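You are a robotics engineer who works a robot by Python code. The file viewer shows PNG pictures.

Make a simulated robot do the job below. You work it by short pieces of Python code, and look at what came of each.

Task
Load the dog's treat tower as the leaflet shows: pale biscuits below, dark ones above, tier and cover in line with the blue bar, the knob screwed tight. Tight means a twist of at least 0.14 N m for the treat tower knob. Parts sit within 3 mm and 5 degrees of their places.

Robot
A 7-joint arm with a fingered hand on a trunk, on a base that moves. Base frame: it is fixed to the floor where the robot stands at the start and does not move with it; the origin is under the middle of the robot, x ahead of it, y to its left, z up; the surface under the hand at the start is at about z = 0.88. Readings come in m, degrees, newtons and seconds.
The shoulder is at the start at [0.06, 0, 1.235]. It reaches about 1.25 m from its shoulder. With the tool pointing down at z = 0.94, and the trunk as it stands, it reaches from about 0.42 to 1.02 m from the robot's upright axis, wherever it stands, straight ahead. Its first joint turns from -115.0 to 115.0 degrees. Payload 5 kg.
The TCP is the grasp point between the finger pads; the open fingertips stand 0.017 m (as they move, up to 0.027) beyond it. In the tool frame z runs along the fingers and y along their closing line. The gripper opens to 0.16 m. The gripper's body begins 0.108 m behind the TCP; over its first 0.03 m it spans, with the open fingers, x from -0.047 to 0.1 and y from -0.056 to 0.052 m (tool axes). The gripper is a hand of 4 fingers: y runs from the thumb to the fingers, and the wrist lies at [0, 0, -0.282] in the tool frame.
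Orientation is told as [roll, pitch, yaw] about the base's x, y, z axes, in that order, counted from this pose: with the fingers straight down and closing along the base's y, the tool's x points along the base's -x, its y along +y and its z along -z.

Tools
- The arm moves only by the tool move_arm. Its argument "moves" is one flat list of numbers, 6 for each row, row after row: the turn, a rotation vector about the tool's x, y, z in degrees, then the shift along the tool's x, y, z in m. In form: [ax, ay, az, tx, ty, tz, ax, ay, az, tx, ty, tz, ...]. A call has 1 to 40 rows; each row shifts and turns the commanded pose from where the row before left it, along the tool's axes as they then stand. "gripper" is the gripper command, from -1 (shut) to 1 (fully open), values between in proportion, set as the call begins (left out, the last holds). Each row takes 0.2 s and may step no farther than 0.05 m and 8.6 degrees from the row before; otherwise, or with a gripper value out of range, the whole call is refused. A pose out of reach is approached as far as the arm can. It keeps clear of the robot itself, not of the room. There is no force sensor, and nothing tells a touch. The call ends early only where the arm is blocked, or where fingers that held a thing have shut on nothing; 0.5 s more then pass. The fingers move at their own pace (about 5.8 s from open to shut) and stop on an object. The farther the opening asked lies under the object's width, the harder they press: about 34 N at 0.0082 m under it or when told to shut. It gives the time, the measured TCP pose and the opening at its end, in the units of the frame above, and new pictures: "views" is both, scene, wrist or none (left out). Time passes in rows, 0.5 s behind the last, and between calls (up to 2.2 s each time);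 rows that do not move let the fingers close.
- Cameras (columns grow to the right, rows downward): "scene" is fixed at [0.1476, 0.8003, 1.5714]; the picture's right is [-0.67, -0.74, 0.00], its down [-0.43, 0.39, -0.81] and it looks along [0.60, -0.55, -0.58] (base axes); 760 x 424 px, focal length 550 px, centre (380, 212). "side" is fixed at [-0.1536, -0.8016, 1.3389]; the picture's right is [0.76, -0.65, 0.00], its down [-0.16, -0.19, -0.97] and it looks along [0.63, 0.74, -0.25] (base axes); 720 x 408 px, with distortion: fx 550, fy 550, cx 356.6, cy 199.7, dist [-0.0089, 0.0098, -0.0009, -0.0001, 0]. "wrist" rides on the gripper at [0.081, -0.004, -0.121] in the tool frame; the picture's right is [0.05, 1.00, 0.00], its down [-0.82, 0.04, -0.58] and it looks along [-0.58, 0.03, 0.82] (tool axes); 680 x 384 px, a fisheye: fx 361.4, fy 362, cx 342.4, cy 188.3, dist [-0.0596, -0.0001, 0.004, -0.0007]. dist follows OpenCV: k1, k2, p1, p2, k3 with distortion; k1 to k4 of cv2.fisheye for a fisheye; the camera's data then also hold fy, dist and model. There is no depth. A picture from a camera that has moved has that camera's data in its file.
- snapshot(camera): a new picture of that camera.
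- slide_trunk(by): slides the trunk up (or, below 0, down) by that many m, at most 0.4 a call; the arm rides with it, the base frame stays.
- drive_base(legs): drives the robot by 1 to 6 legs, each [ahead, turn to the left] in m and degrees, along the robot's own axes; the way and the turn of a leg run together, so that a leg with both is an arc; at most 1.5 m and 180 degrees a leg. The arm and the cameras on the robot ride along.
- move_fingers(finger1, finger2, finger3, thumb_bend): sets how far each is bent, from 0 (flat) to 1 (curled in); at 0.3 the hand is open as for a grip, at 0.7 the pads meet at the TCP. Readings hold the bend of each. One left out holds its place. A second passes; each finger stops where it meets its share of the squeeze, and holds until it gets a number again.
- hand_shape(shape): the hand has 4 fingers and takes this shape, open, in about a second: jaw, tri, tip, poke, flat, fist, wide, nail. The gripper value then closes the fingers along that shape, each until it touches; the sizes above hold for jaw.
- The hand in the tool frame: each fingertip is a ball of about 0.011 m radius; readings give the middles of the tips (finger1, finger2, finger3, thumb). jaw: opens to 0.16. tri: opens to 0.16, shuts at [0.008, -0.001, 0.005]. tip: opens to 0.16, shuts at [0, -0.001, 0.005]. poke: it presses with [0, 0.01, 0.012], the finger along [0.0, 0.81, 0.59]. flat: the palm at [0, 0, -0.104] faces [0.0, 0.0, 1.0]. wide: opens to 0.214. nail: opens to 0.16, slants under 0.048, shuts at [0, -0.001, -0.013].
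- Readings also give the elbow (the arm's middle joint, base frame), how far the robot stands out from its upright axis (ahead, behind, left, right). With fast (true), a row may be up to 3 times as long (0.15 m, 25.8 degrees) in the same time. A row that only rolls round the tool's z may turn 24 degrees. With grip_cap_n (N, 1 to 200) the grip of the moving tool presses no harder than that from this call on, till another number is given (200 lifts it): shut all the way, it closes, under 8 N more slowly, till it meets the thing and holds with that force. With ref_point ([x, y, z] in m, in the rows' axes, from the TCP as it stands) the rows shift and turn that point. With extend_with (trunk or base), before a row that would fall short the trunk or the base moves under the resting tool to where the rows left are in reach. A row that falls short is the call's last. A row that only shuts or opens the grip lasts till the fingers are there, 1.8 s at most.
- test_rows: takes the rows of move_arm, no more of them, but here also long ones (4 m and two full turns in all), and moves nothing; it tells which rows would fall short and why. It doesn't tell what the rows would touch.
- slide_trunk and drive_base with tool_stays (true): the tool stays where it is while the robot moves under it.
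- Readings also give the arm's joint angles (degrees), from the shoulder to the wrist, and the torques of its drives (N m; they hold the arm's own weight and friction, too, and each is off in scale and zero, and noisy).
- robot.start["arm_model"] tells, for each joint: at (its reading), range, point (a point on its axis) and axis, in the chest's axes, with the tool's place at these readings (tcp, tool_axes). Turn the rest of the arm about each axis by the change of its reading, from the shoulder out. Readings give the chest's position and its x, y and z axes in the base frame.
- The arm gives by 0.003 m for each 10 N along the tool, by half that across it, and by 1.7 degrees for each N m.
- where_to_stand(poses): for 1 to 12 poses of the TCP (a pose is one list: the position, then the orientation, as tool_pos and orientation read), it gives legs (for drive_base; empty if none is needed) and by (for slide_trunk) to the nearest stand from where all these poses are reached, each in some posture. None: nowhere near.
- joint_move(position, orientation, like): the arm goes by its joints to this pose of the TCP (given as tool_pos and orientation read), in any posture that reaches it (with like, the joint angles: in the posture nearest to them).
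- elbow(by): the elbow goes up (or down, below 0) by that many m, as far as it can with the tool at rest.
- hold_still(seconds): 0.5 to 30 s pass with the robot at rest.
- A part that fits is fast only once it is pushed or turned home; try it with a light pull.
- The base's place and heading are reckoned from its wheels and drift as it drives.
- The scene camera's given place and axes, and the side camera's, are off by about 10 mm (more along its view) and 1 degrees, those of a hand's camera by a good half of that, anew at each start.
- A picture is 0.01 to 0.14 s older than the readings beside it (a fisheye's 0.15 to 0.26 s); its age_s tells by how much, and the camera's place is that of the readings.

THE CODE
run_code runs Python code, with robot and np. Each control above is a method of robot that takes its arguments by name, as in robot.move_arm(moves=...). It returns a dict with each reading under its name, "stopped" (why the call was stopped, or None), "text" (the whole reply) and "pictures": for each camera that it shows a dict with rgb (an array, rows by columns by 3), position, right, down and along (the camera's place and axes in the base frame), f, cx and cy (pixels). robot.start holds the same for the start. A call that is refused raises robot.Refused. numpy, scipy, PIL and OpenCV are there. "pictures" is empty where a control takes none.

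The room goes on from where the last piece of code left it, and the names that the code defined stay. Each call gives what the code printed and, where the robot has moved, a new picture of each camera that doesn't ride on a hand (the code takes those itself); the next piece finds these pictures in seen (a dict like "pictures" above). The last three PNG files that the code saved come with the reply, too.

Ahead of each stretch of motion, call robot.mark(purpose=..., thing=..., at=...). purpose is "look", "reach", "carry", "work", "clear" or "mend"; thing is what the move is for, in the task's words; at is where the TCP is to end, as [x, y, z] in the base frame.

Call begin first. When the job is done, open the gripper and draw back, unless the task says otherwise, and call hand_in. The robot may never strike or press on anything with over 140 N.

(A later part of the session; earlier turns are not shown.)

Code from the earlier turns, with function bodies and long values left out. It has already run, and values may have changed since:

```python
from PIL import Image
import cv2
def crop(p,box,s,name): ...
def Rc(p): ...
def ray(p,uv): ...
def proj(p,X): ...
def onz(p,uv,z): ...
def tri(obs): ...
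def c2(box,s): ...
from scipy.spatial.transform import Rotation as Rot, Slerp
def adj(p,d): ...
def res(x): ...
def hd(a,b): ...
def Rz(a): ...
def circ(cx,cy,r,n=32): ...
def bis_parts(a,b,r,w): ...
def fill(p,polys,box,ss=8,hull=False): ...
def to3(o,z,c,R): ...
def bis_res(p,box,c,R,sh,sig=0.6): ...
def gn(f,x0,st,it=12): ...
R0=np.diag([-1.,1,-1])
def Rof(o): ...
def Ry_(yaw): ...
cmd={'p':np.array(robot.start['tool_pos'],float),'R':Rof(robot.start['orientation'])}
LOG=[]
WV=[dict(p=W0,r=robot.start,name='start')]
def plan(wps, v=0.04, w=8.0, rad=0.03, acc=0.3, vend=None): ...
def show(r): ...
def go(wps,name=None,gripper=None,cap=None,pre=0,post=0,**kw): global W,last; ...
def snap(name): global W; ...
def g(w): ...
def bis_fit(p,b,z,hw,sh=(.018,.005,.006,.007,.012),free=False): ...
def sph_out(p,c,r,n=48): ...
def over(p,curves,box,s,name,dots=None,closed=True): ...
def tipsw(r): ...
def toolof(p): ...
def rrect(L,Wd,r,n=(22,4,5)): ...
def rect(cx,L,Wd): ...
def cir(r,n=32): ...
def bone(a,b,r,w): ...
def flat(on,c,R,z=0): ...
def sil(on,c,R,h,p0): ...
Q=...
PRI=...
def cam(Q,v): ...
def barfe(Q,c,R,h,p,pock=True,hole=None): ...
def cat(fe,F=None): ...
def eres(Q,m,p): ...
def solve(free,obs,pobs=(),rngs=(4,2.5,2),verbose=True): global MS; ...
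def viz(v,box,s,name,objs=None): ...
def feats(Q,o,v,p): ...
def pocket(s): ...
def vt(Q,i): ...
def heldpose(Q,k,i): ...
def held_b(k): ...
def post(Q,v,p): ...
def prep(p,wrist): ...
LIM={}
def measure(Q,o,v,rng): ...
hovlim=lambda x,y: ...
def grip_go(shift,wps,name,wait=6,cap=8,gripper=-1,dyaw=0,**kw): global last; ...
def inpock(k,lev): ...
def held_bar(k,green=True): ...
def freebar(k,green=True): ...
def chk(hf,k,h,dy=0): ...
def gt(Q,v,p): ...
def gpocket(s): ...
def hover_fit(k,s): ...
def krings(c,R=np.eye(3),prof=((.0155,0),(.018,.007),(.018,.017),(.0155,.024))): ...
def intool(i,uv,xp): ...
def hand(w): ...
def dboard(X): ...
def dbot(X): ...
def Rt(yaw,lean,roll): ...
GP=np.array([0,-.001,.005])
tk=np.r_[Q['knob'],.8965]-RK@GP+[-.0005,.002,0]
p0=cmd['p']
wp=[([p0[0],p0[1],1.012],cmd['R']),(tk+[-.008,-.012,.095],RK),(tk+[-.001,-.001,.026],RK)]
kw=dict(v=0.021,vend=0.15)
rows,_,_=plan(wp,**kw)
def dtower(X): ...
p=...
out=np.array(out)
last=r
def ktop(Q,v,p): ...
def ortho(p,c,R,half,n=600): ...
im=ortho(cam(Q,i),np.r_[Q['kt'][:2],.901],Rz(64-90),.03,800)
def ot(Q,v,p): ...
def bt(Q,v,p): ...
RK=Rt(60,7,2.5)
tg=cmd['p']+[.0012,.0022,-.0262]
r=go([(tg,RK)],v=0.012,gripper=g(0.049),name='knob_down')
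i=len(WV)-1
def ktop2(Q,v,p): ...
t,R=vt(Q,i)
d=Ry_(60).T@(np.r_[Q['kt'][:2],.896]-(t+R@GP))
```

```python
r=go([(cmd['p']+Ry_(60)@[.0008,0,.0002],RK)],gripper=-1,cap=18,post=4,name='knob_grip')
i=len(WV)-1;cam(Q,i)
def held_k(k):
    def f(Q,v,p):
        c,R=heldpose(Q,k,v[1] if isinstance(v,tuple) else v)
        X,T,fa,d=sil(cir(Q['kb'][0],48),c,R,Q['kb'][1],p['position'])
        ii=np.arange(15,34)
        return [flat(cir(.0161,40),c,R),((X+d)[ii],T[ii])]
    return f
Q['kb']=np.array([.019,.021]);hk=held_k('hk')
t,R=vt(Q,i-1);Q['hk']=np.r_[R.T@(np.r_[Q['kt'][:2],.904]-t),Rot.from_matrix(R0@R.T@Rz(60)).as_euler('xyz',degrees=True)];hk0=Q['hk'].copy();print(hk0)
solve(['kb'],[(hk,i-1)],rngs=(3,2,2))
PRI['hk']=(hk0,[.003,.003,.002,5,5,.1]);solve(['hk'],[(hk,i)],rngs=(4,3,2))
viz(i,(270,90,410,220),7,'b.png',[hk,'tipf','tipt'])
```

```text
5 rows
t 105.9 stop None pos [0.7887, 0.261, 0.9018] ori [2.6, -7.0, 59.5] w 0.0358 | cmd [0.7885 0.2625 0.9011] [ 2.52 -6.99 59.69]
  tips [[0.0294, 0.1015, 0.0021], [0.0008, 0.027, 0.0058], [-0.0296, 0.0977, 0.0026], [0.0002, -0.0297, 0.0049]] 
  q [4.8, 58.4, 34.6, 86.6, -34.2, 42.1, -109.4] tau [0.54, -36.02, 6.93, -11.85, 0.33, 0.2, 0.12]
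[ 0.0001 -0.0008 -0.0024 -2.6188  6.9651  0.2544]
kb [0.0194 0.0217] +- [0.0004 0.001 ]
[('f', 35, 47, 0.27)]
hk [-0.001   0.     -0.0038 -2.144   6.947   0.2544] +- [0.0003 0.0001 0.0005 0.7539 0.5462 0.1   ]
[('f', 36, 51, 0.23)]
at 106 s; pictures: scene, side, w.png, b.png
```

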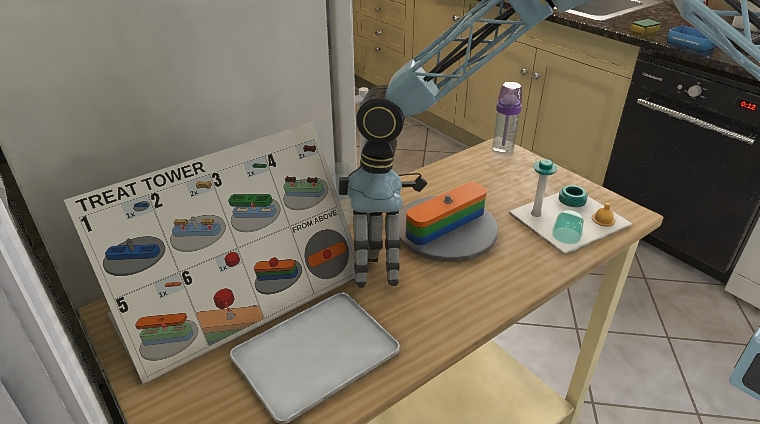

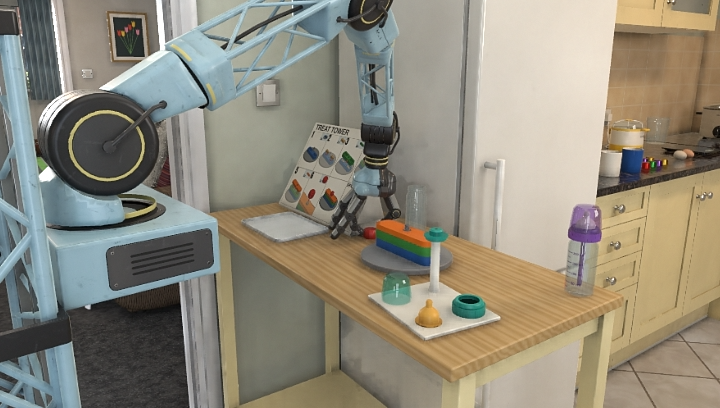

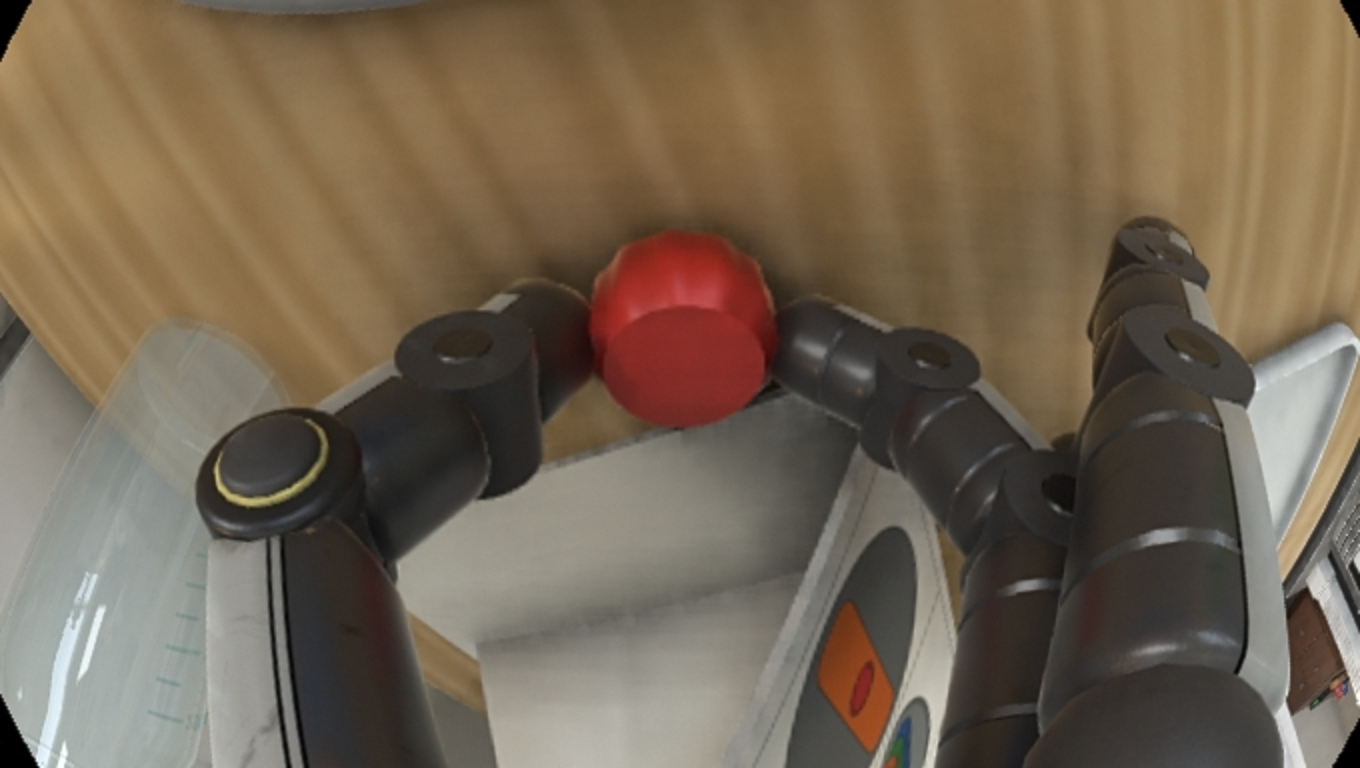

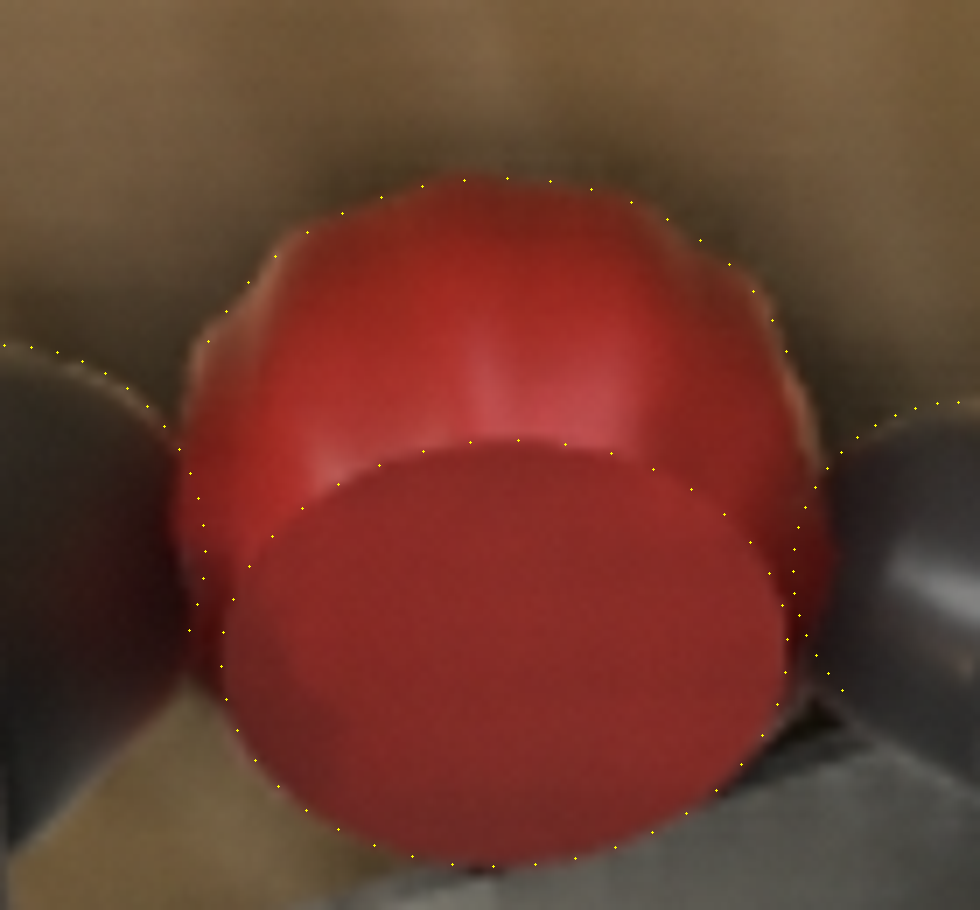

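```python
KT=np.array([-.001,0,-.0034])
R1=Rt(106,7,2.3);tg=np.r_[Q['tower'][:2],.997]-R1@KT+[0,.002,0]
robot.mark(purpose='carry',thing='red knob',at=[tg[0],tg[1],0.977])
p0=cmd['p']
r=go([(p0+[-.006,-.01,.115],Rt(66,7,2.4)),(tg+[0,0,.022],R1),(tg,R1)],name='knob_hover',v=0.028,acc=.2,vend=.15)
i=len(WV)-1;cam(Q,i);PRI['v%d'%i]=(0,[.002]*3+[.003]*3)
LIM[(ot,i)]=lambda x,y:(y<110)|(y>220)
solve(['hk','v%d'%i],[(hk,i),(ot,i)],rngs=(5,3,2))
c,R=heldpose(Q,'hk',i);print(c,c-.024*R[:,2],Rot.from_matrix(R).as_euler('xyz',degrees=True),Q['tower'],Q['ot'])
viz(i,(220,20,470,330),4,'c.png',[hk,ot]);viz(('S',i),(390,150,510,270),8,'a.png',[hk,ot,post]);viz(('D',i),(355,180,465,280),8,'b.png',[hk,ot,post])
```

```text
17 rows
t 109.6 stop None pos [0.7436, 0.0773, 0.9937] ori [2.5, -6.9, 105.5] w 0.0358 | cmd [0.7436 0.0787 0.9935] [  2.32  -6.99 105.72]
  tips [[0.0294, 0.1015, 0.0021], [0.0008, 0.027, 0.0058], [-0.0299, 0.0949, 0.0036], [0.0002, -0.0297, 0.0049]] 
  q [29.8, 53.2, 50.5, 96.0, -39.8, 55.0, -161.6] tau [0.92, -31.8, 7.77, -11.09, 0.25, 0.28, 0.12]
hk [-0.0009 -0.     -0.004  -2.1062  7.2498  0.2544] +- [0.0003 0.0001 0.0005 0.7171 0.5221 0.1   ]
v37 [-0.0006 -0.0001 -0.0017  0.0005 -0.0004  0.0003] +- [0.0006 0.0007 0.0009 0.0027 0.0027 0.0024]
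[('f', 37, 56, 0.26), ('f', 37, 29, 0.09)]
[0.7449 0.076  0.9991] [0.7449 0.0759 0.9751] [  0.2828   0.2206 106.0575] [ 0.7436  0.0773 85.2412] [ 0.7434  0.0767 84.7544]
at 110 s; pictures: scene, side, c.png, a.png, b.png
```

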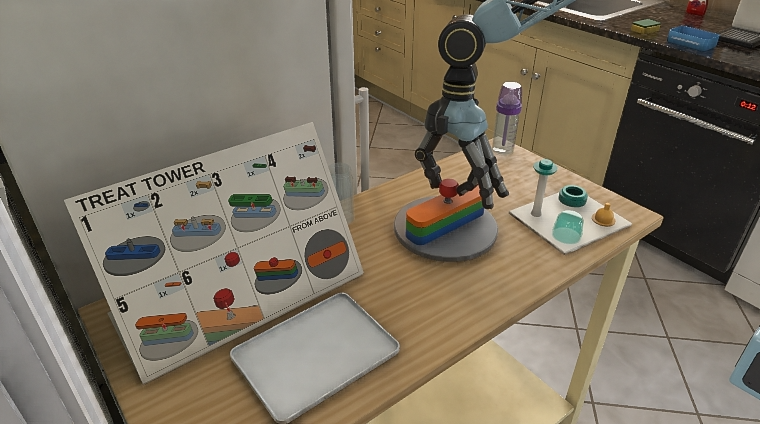

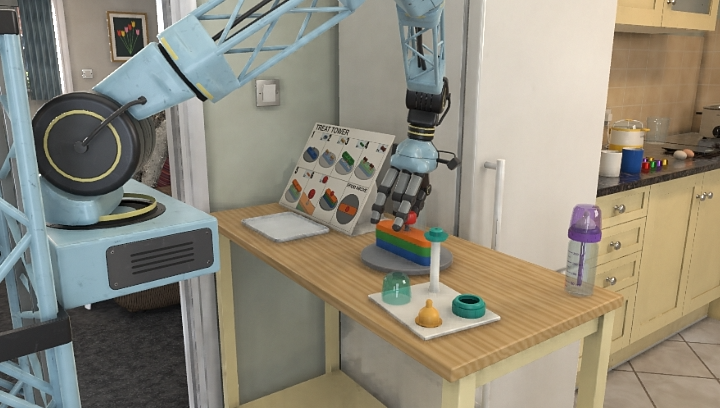

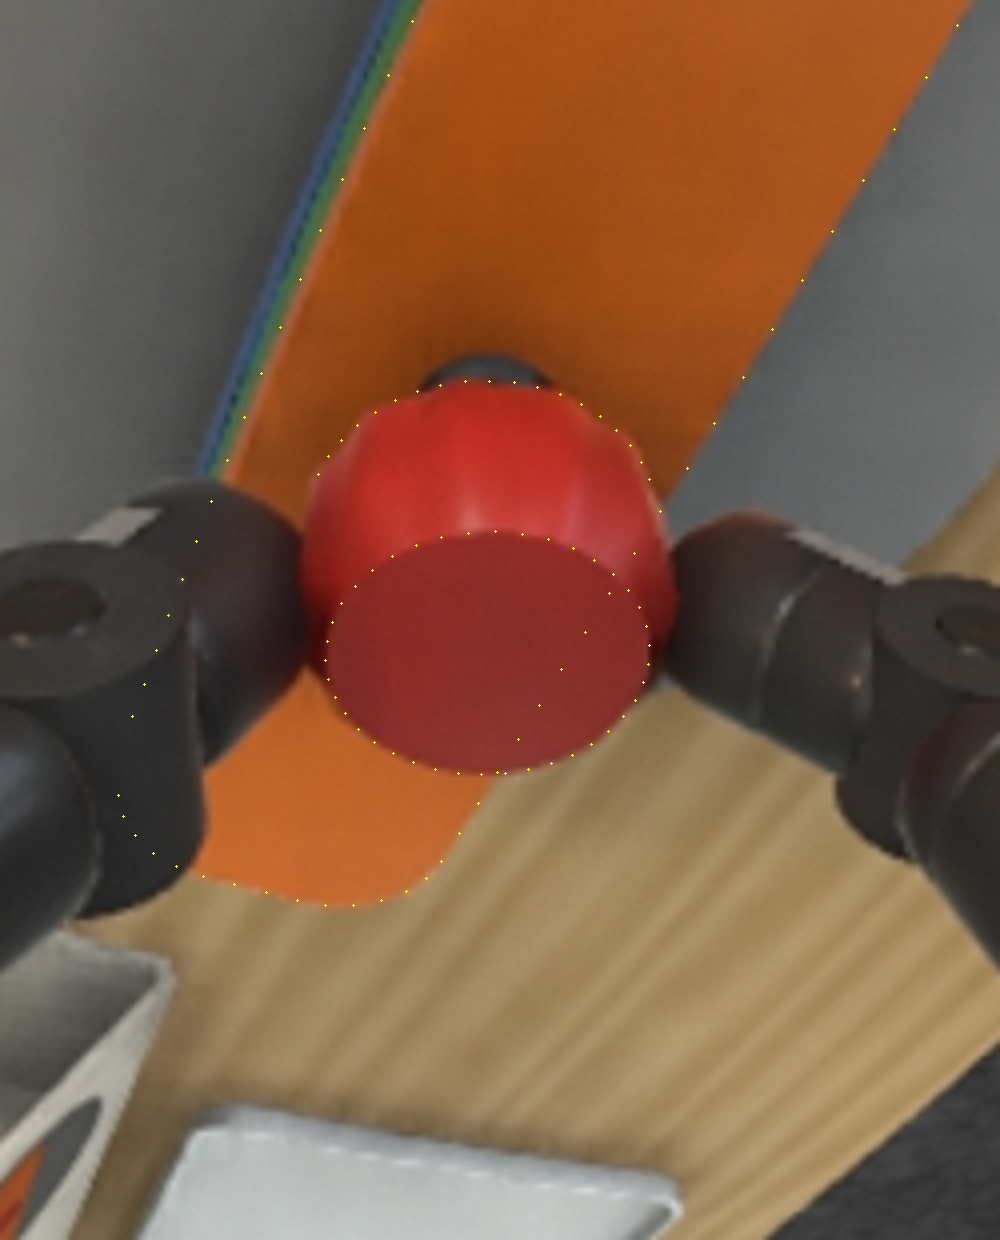

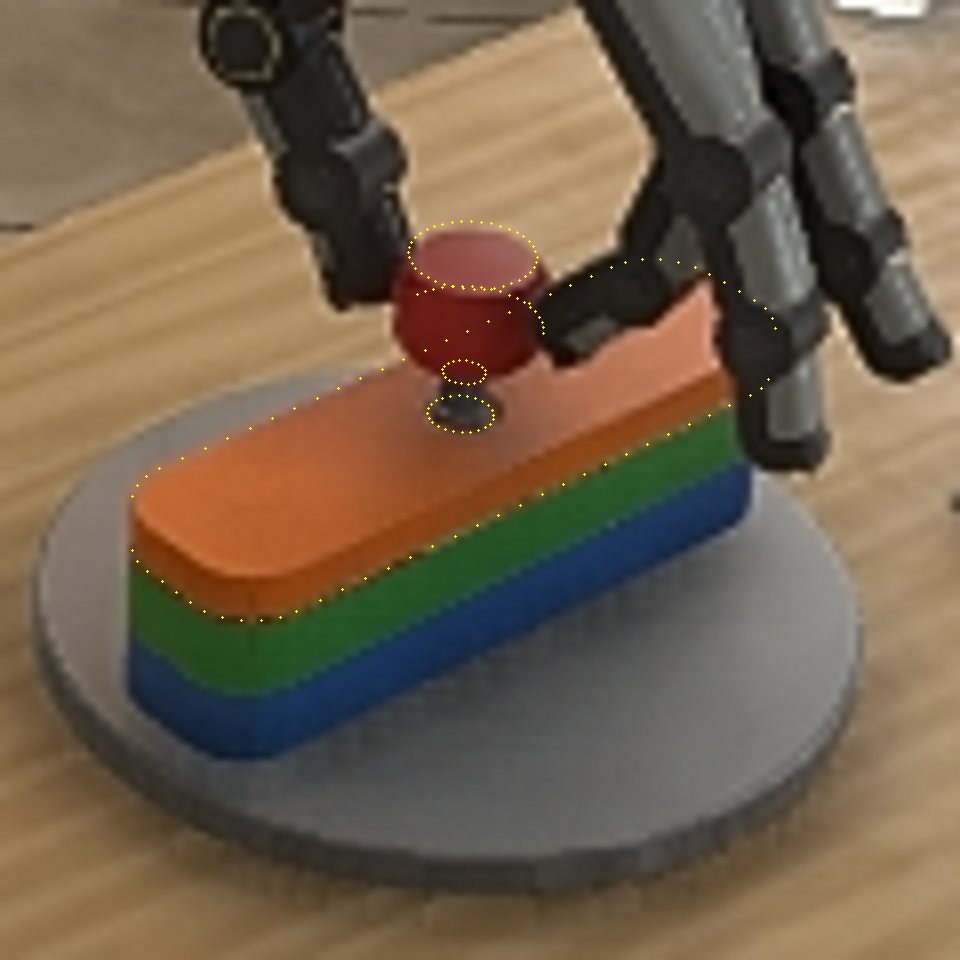

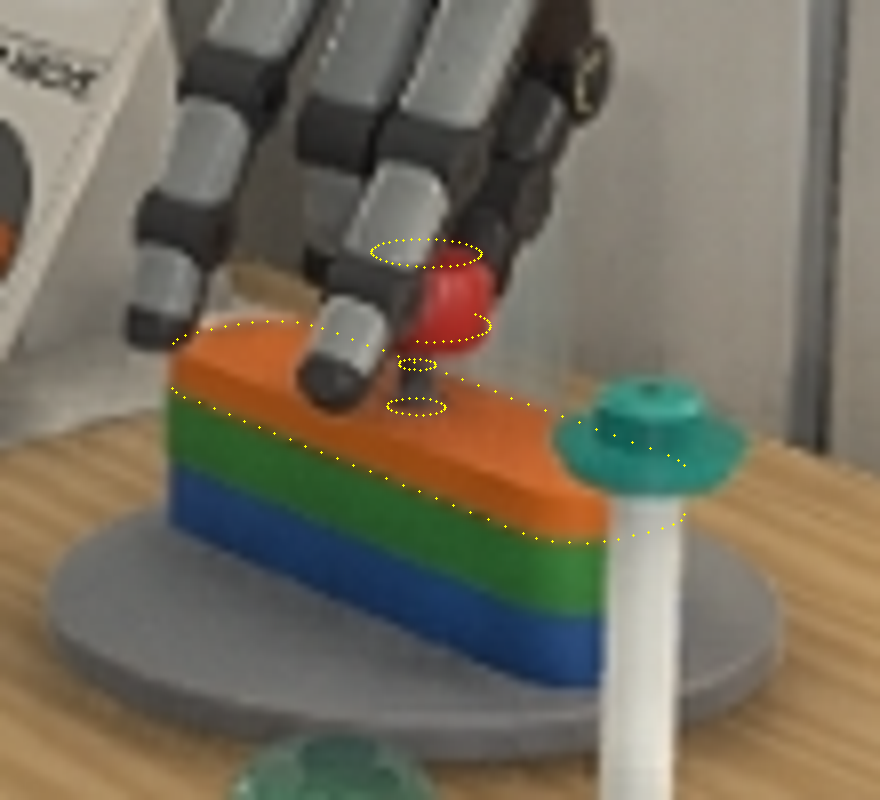

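```python
def hkt(Q,v,p):
    c,R=heldpose(Q,'hk',v[1]);return [flat(cir(.0161,30),c,R)]
PRI['v37']=(0,[.0007]*3+[.0015]*3);cam(Q,33);PRI['v33']=(0,[.0007]*3+[.0015]*3)
Q['oz']=np.array([.953])
def ot(Q,v,p): return barfe(Q,np.r_[Q['ot'][:2],Q['oz']],Rz(Q['ot'][2]),Q['oz'][0]-.94,p,False)
def oh(Q,v,p): return [flat(cir(.0095,24),np.r_[Q['ot'][:2],Q['oz']],np.eye(3))]
LIM[(ot,37)]=lambda x,y:((y<135)&(x>360))|(y>220);LIM[(oh,37)]=lambda x,y:y<113
solve(['hk','v37','v33','ot','oz'],[(hk,37),(ot,37),(oh,37),(hkt,('S',37)),(ot,33),(oh,33),(ot,('S',34)),(ot,('D',34))],rngs=(2.5,2,1.5))
c,R=heldpose(Q,'hk',37);print(c,c-.024*R[:,2],Rot.from_matrix(R).as_euler('xyz',degrees=True),Q['tower'],Q['ot'])
viz(('S',37),(420,165,480,225),14,'a.png',[hkt,ot,oh,post])
def twist_rows(deg,dz=0,step=8.0,ref=None):
    ref=KT if ref is None else ref
    n=int(np.ceil(abs(deg)/step));p,R=cmd['p'],cmd['R'];c=p+R@ref;rows=[]
    for k in range(n):
        R2=Rz(-deg/n)@R;c=c+[0,0,dz/n];p2=c-R2@ref
        rows.append(np.r_[np.degrees(Rot.from_matrix(R.T@R2).as_rotvec()),R.T@(p2-p)]);p,R=p2,R2
    return np.array(rows),p,R
print(robot.test_rows(moves=[float(v) for v in twist_rows(320,-.018)[0].ravel()])['text'])
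```

```text
hk [-0.001  -0.     -0.0038 -2.0762  7.1202  0.2544] +- [0.0002 0.0001 0.0004 0.6922 0.5036 0.1   ]
v37 [-0.0001  0.0005 -0.0001 -0.0009 -0.0002 -0.0004] +- [0.0004 0.0005 0.0005 0.0014 0.0014 0.0014]
v33 [ 0.0005 -0.0012  0.0007  0.0011  0.0002  0.0003] +- [0.0004 0.0005 0.0005 0.0013 0.0014 0.0014]
ot [ 0.7429  0.0771 84.8746] +- [0.0003 0.0004 0.1027]
oz [0.9536] +- [0.0003]
[('f', 37, 56, 0.25), ('f', 37, 22, 0.11), ('f', 37, 5, 0.17), ('f', ('S', 37), 27, 0.17), ('f', 33, 46, 0.19), ('f', 33, 8, 0.72), ('f', ('S', 34), 72, 0.12), ('f', ('D', 34), 64, 0.16)]
[0.7439 0.0775 0.9983] [0.7437 0.0775 0.9743] [  0.2978   0.0116 106.0897] [ 0.7436  0.0773 85.2412] [ 0.7429  0.0771 84.8746]
every row is in reach
fingertips at the last pose, as now bent (base frame): [[0.712, -0.025, 0.972], [0.729, 0.054, 0.969], [0.666, 0.015, 0.977], [0.761, 0.101, 0.969]]
at 110 s; pictures: scene, side, a.png
```

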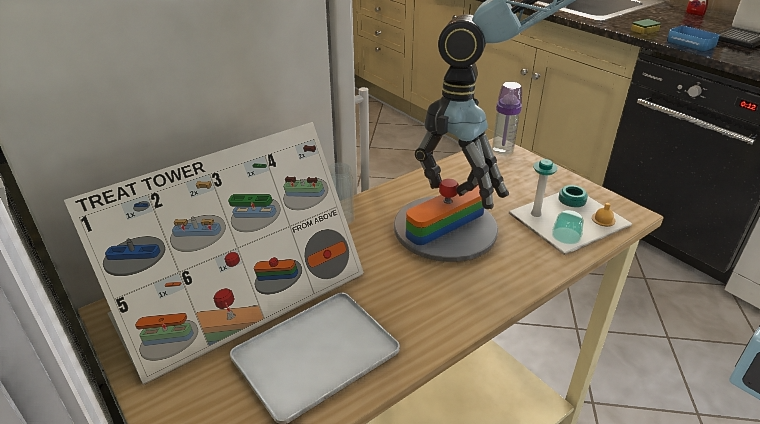

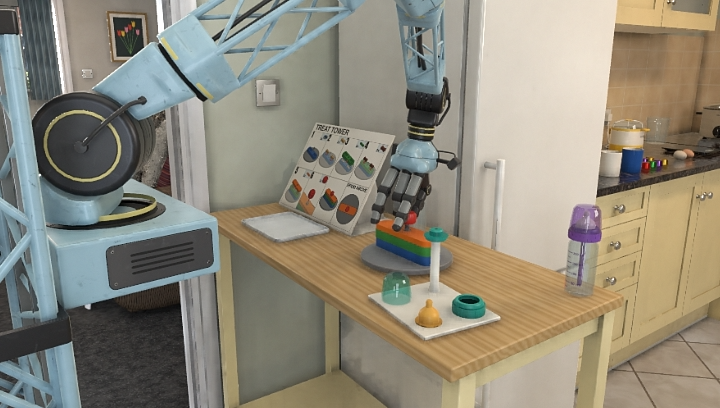

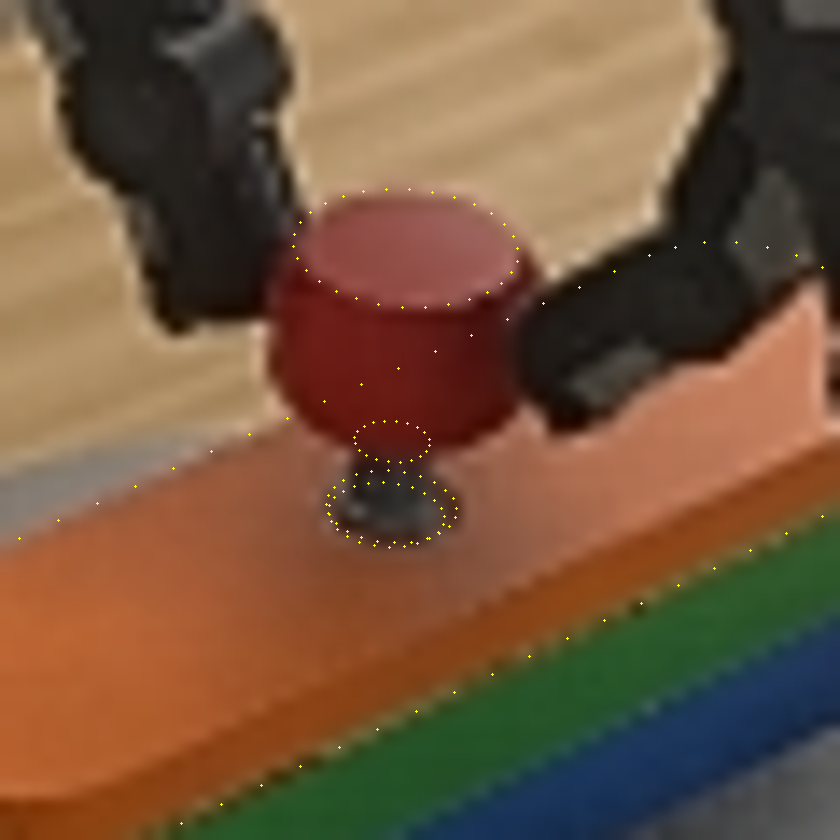

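```python
robot.mark(purpose='carry',thing='red knob',at=list(cmd['p']-[0,0,.017]))
def load(r):
    t=r['joint torques'];return ((t[1]+32.0)*.6+(t[3]+10.7)*.45-(t[2]-7.6)*.3)/(.36+.2+.09)
r=go([(cmd['p']+[-.0002,0,-.012],cmd['R'])],v=0.006,vend=.2,name='knob_set');print('load',load(r),toolof(W)[0])
while load(r)<2.2 and cmd['p'][2]>.9745:
    r=go([(cmd['p']-[0,0,.0025],cmd['R'])],v=0.006,name='knob_set');print('load',load(r),toolof(W)[0])
def kfit(i=None):
    i=len(WV)-1 if i is None else i;cam(Q,i);PRI['v%d'%i]=(0,[.0007]*3+[.0015]*3)
    solve(['hk','v%d'%i],[(hk,i),(ot,i),(hkt,('S',i))],rngs=(4,2,1.5))
    c,R=heldpose(Q,'hk',i);print(i,c,c-.024*R[:,2],Rot.from_matrix(R).as_euler('xyz',degrees=True))
    viz(('S',i),(390,160,510,270),8,'a.png',[hkt,ot]);viz(('D',i),(355,185,465,280),8,'b.png',[hkt,ot])
kfit()
```

```text
6 rows
t 111.0 stop None pos [0.7432, 0.0768, 0.9828] ori [2.5, -6.9, 105.5] w 0.0356 | cmd [0.7434 0.0787 0.9815] [  2.32  -6.99 105.72]
  tips [[0.0294, 0.1015, 0.0021], [0.0008, 0.027, 0.0058], [-0.0299, 0.0949, 0.0036], [0.0005, -0.0285, 0.0043]] 
  q [29.5, 53.9, 49.9, 96.1, -40.3, 54.2, -161.3] tau [3.76, -30.93, 7.27, -11.23, -0.4, 0.52, 0.1]
load 0.7730769230769224 [0.7433 0.0767 0.9827]
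3 rows
t 111.8 stop None pos [0.7444, 0.077, 0.9819] ori [2.3, -6.9, 105.5] w 0.0358 | cmd [0.7434 0.0787 0.979 ] [  2.32  -6.99 105.72]
  tips [[0.0294, 0.1015, 0.0021], [0.0008, 0.027, 0.0058], [-0.0299, 0.0949, 0.0036], [0.0, -0.0285, 0.0029]] 
  q [29.5, 53.9, 49.9, 96.2, -40.4, 54.0, -161.2] tau [2.03, -28.07, 5.1, -7.55, -0.25, 0.69, 0.06]
load 6.962307692307691 [0.7441 0.0771 0.9834]
hk [-0.0011  0.0004 -0.0042 -2.4272  7.3482  0.2544] +- [0.0002 0.0001 0.0004 0.7141 0.4906 0.1   ]
v39 [ 0.0004 -0.0005  0.0005  0.0003  0.0005 -0.0002] +- [0.0003 0.0004 0.0004 0.0013 0.0014 0.0013]
[('f', 39, 57, 0.25), ('f', 39, 40, 0.14), ('f', ('S', 39), 28, 0.15)]
39 [0.7432 0.0774 0.9871] [0.7434 0.0773 0.9631] [ -0.2022   0.3561 106.0849]
at 112 s; pictures: scene, side, w.png, a.png, b.png
```

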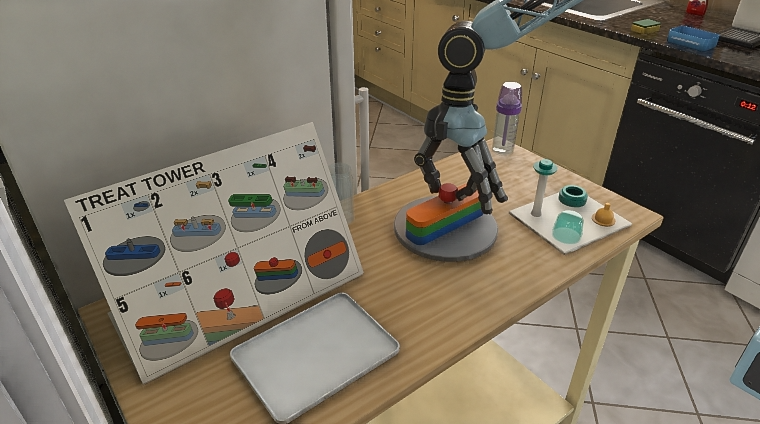

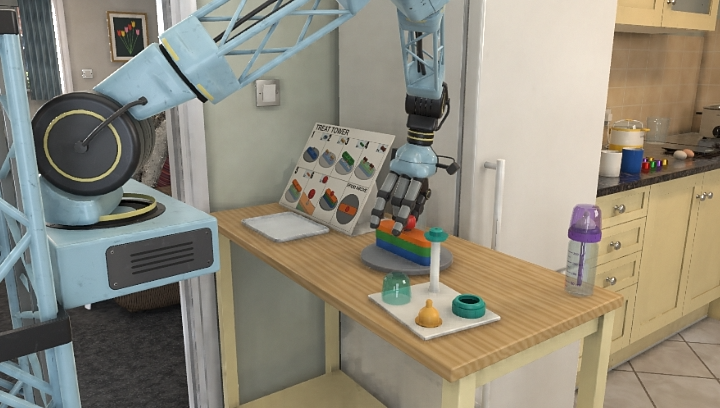

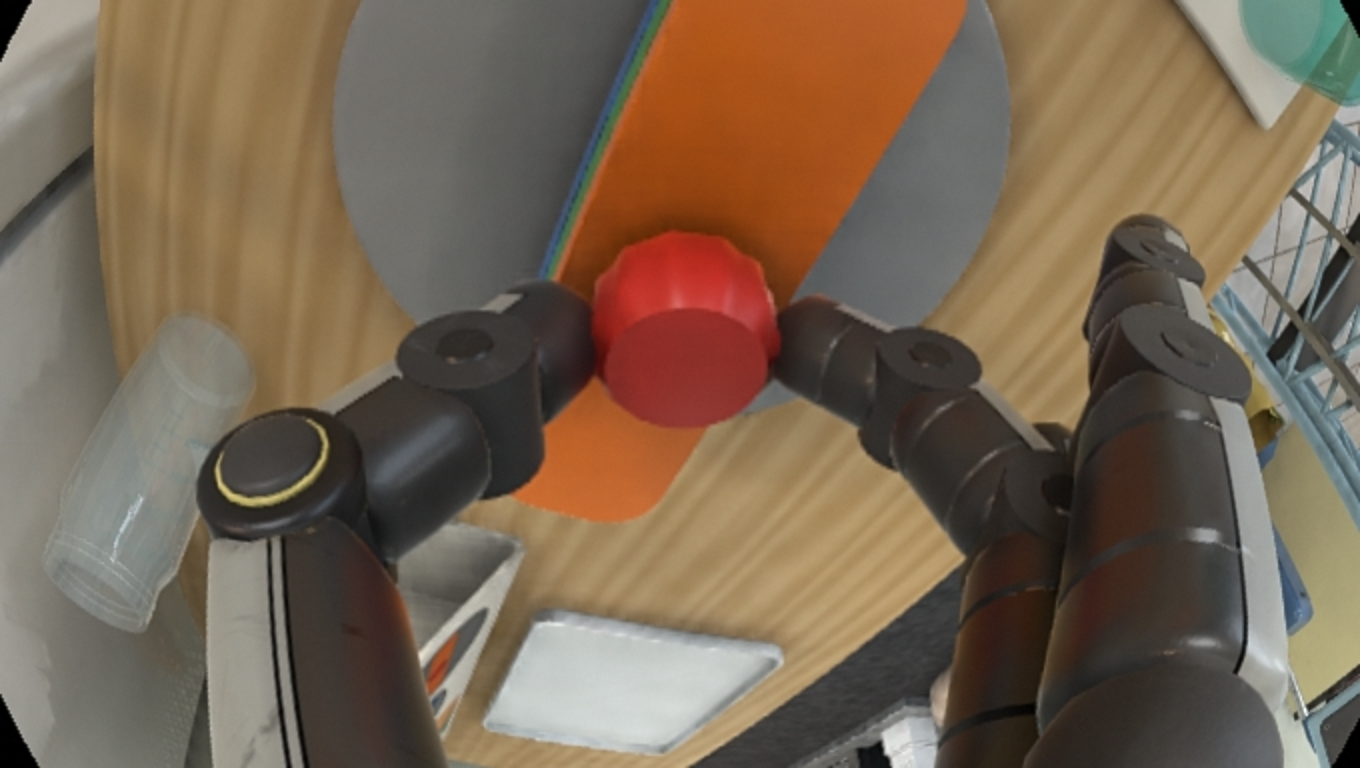

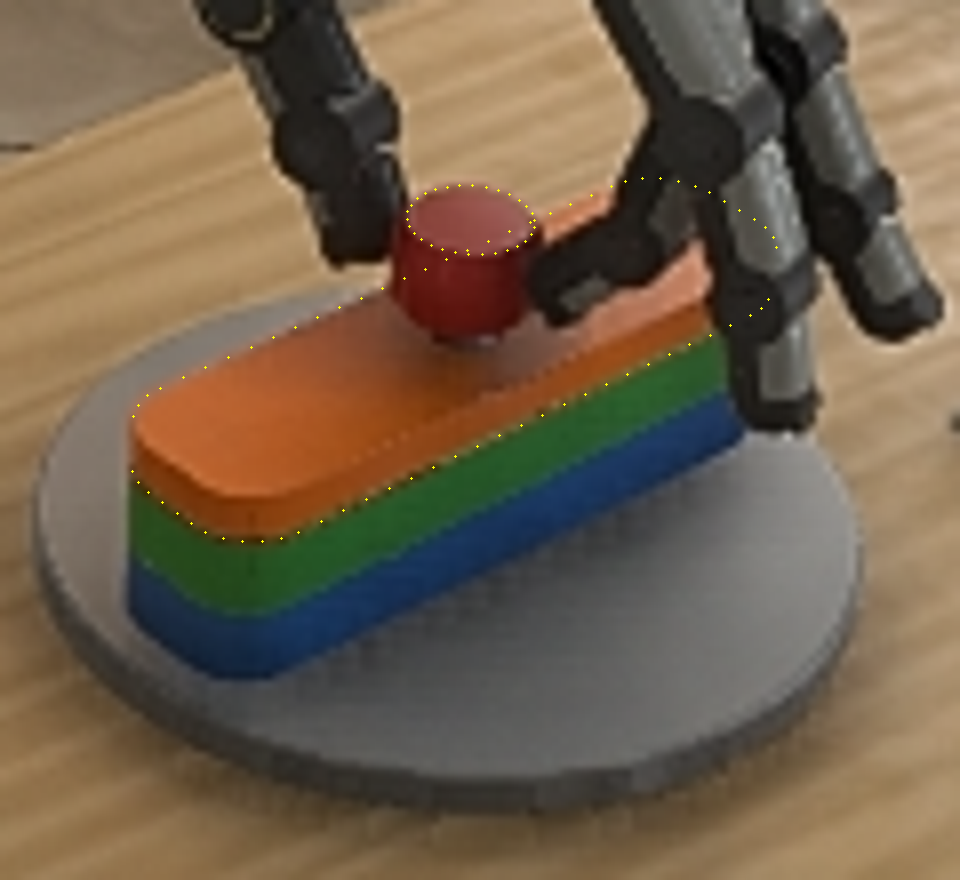

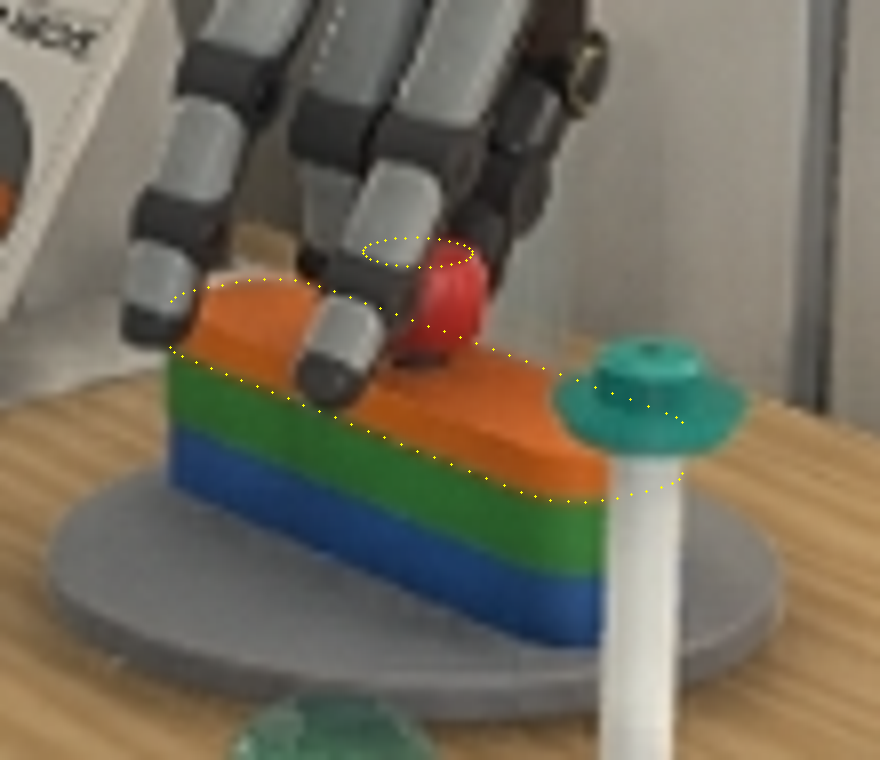

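```python
KT=np.array([-.001,0.0002,-.004])
def twist(deg,dz=0,step=8.0,name='twist',dxy=(0,0),cap=None):
    global last
    rows,p,R=twist_rows(deg,dz,step)
    if np.any(dxy):
        Rk=cmd['R']
        for row in rows: row[3:]+=Rk.T@np.r_[dxy,0]/len(rows);Rk=Rk@Rot.from_rotvec(row[:3],degrees=True).as_matrix()
        p=p+np.r_[dxy,0]
    r=robot.move_arm(moves=[float(v) for v in rows.ravel()],**({'grip_cap_n':cap} if cap else {}));cmd['p'],cmd['R']=p,R;last=r;LOG.append(r);show(r)
    if r['stopped']:print(r['text'])
    snap(name);print('  camTCP',toolof(W)[0]);return r
robot.mark(purpose='work',thing='red knob',at=list(cmd['p']-[0,0,.004]))
r=twist(120,-.0003)
kfit()
```

```text
t 115.2 stop None pos [0.7429, 0.0768, 0.9825] ori [2.5, -7.1, -14.0] w 0.0357 | cmd [0.7428 0.0793 0.9787] [  2.32  -6.99 -14.28]
  tips [[0.0294, 0.1015, 0.0021], [0.0008, 0.027, 0.0058], [-0.0299, 0.0949, 0.0036], [0.0, -0.0285, 0.0029]] 
  q [4.4, 38.6, 14.2, 105.3, -17.9, 30.6, -54.7] tau [1.29, -28.17, 1.42, -12.09, -0.16, 0.07, 0.1]
  camTCP [0.7435 0.0771 0.9815]
hk [-0.0009  0.0008 -0.0046 -2.5975  7.2811  0.2544] +- [0.0003 0.0001 0.0004 0.7013 0.6097 0.1   ]
v40 [-0.0005 -0.0003 -0.0004  0.0003 -0.0005 -0.001 ] +- [0.0003 0.0003 0.0003 0.0014 0.0014 0.0014]
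[('f', 40, 53, 0.21), ('f', 40, 31, 0.58), ('f', ('S', 40), 19, 0.09)]
40 [0.7434 0.0771 0.9862] [0.7433 0.077  0.9622] [ -0.2258   0.1311 -13.5534]
at 115 s; pictures: scene, side, w.png, a.png, b.png
```

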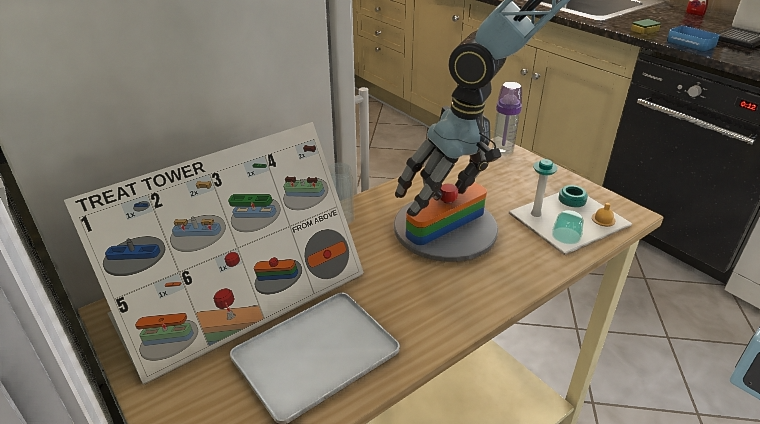

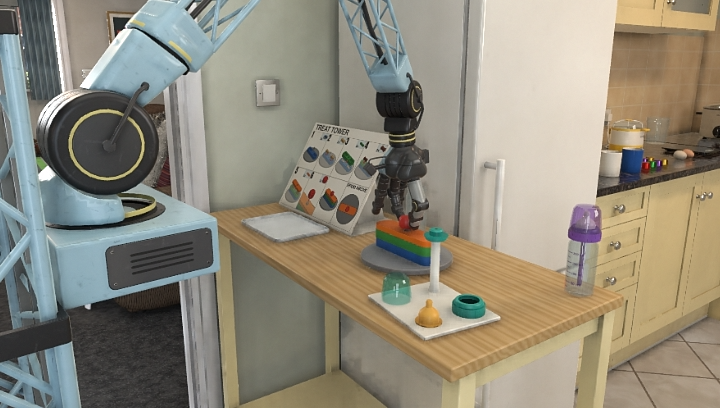

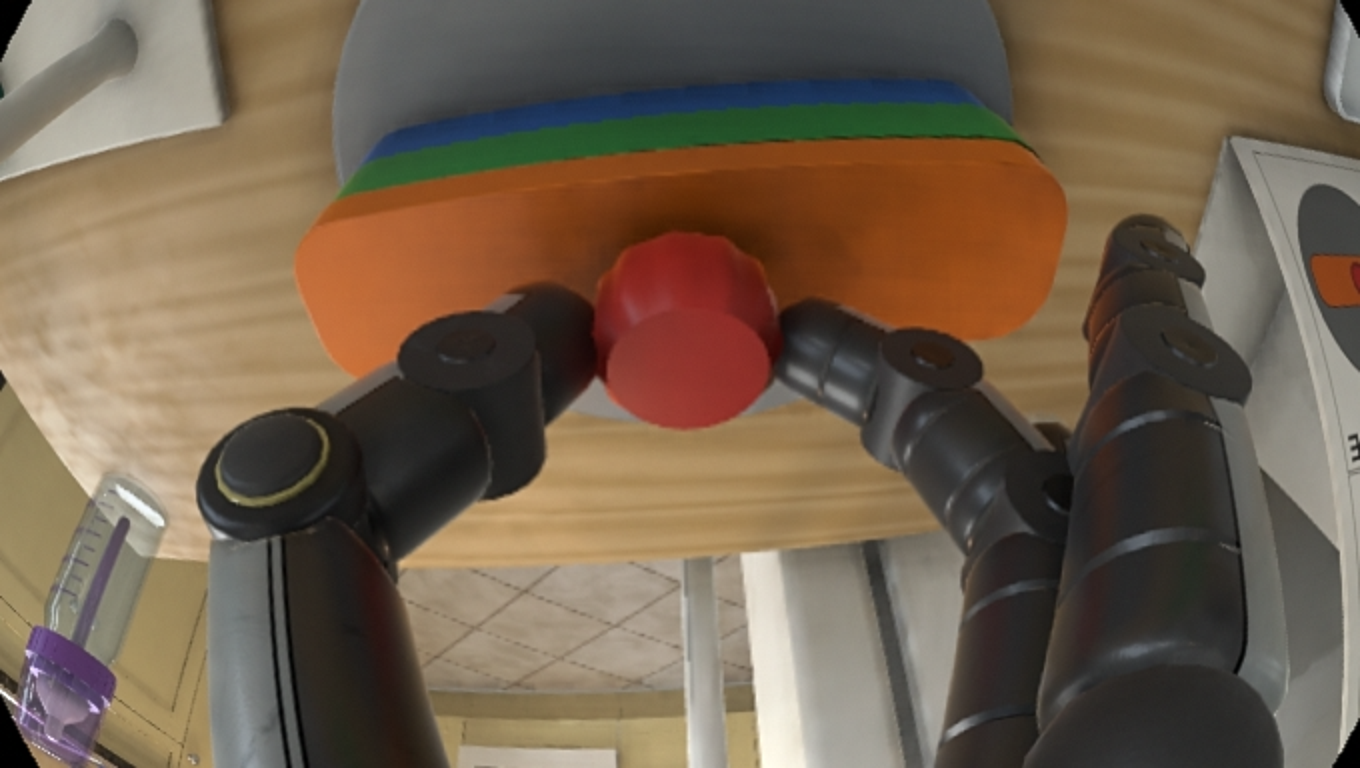

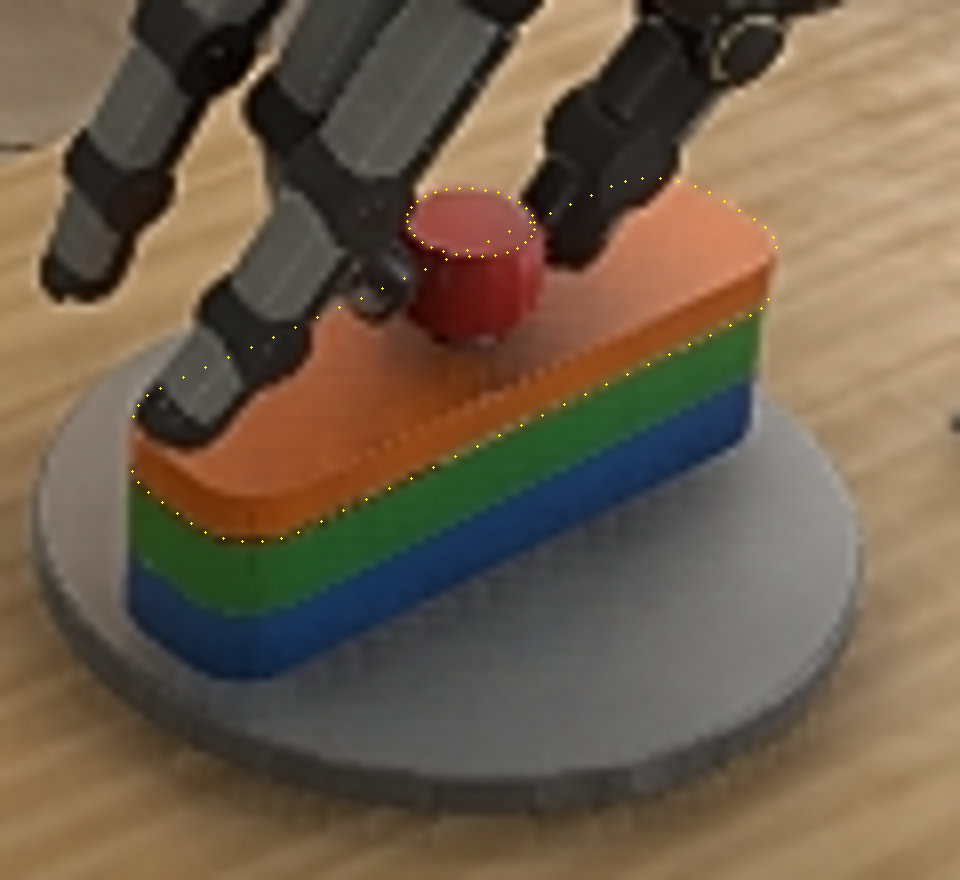

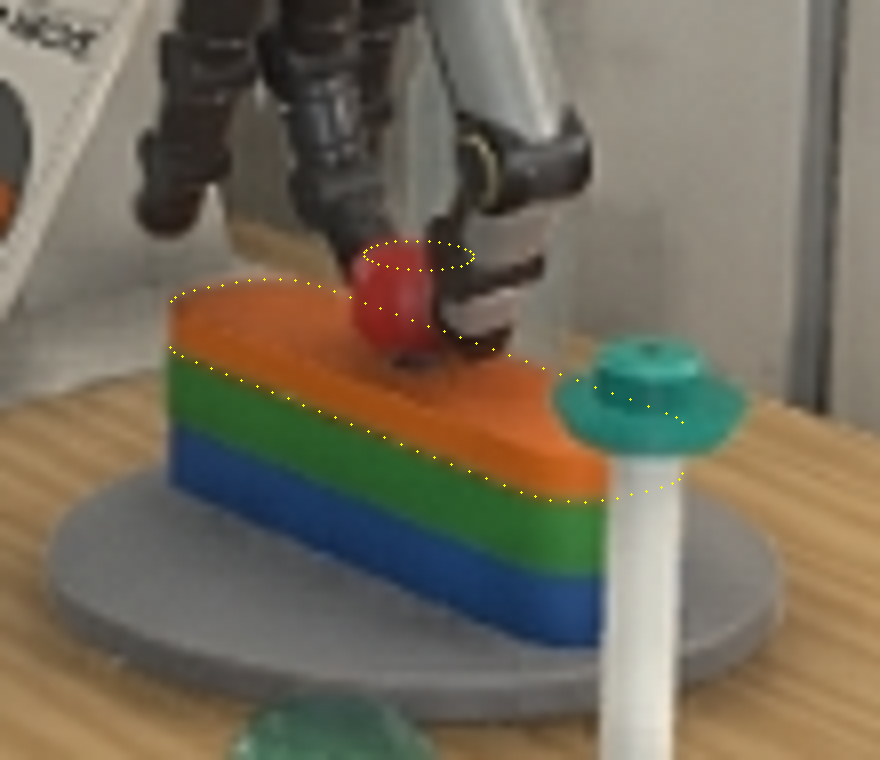

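```python
r=twist(128,-.0005)
kfit()
if abs(r['joint torques'][6]-.1)<.1 and r['joint angles'][6]<95:
    r=twist(min(88,160-r['joint angles'][6]),-.0003);kfit()
```

```text
t 118.8 stop None pos [0.7435, 0.0782, 0.9817] ori [2.4, -6.8, -142.3] w 0.0359 | cmd [0.7436 0.0795 0.9782] [   2.32   -6.99 -142.28]
  tips [[0.0294, 0.1015, 0.0021], [0.0008, 0.027, 0.0058], [-0.0299, 0.0949, 0.0036], [0.0, -0.0285, 0.0029]] 
  q [-24.0, 44.7, -21.8, 95.2, 13.1, 47.8, 50.4] tau [0.69, -30.09, -3.25, -12.35, -0.06, 0.24, 0.05]
  camTCP [0.7436 0.0786 0.9804]
hk [-0.001   0.0005 -0.0044 -2.477   7.0795  0.2544] +- [0.0003 0.0001 0.0005 0.6583 0.4982 0.1   ]
v41 [ 0.0007  0.0003  0.0001 -0.0003  0.0006 -0.    ] +- [0.0004 0.0004 0.0004 0.0014 0.0014 0.0015]
[('f', 41, 58, 0.19), ('f', 41, 18, 0.84), ('f', ('S', 41), 8, 0.18)]
41 [0.7437 0.0772 0.9852] [0.7437 0.0773 0.9612] [  -0.0717    0.2178 -141.7672]
t 121.3 stop None pos [0.7442, 0.0774, 0.9808] ori [2.1, -7.0, 129.9] w 0.0359 | cmd [0.7436 0.0788 0.9779] [  2.32  -6.99 129.72]
  tips [[0.0294, 0.1015, 0.0021], [0.0008, 0.027, 0.0058], [-0.0299, 0.0949, 0.0036], [0.0, -0.0285, 0.0029]] 
  q [-29.1, 49.0, -35.9, 94.2, 37.6, 56.2, 117.1] tau [3.15, -29.9, -5.74, -10.65, -0.52, -0.22, 0.14]
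  camTCP [0.7422 0.0781 0.9808]
hk [-0.0011  0.0006 -0.0046 -2.3537  7.2775  0.2544] +- [0.0002 0.0001 0.0004 0.6738 0.4787 0.1   ]
v42 [-0.      0.0004 -0.0008 -0.0004  0.0002 -0.0002] +- [0.0004 0.0004 0.0004 0.0014 0.0014 0.0015]
[('f', 42, 57, 0.16), ('f', 42, 18, 0.58), ('f', ('S', 42), 30, 0.3)]
42 [0.7417 0.0782 0.9863] [0.7418 0.0782 0.9623] [ -0.1675   0.1884 130.5629]
at 121 s; pictures: scene, side, w.png, a.png, b.png
```

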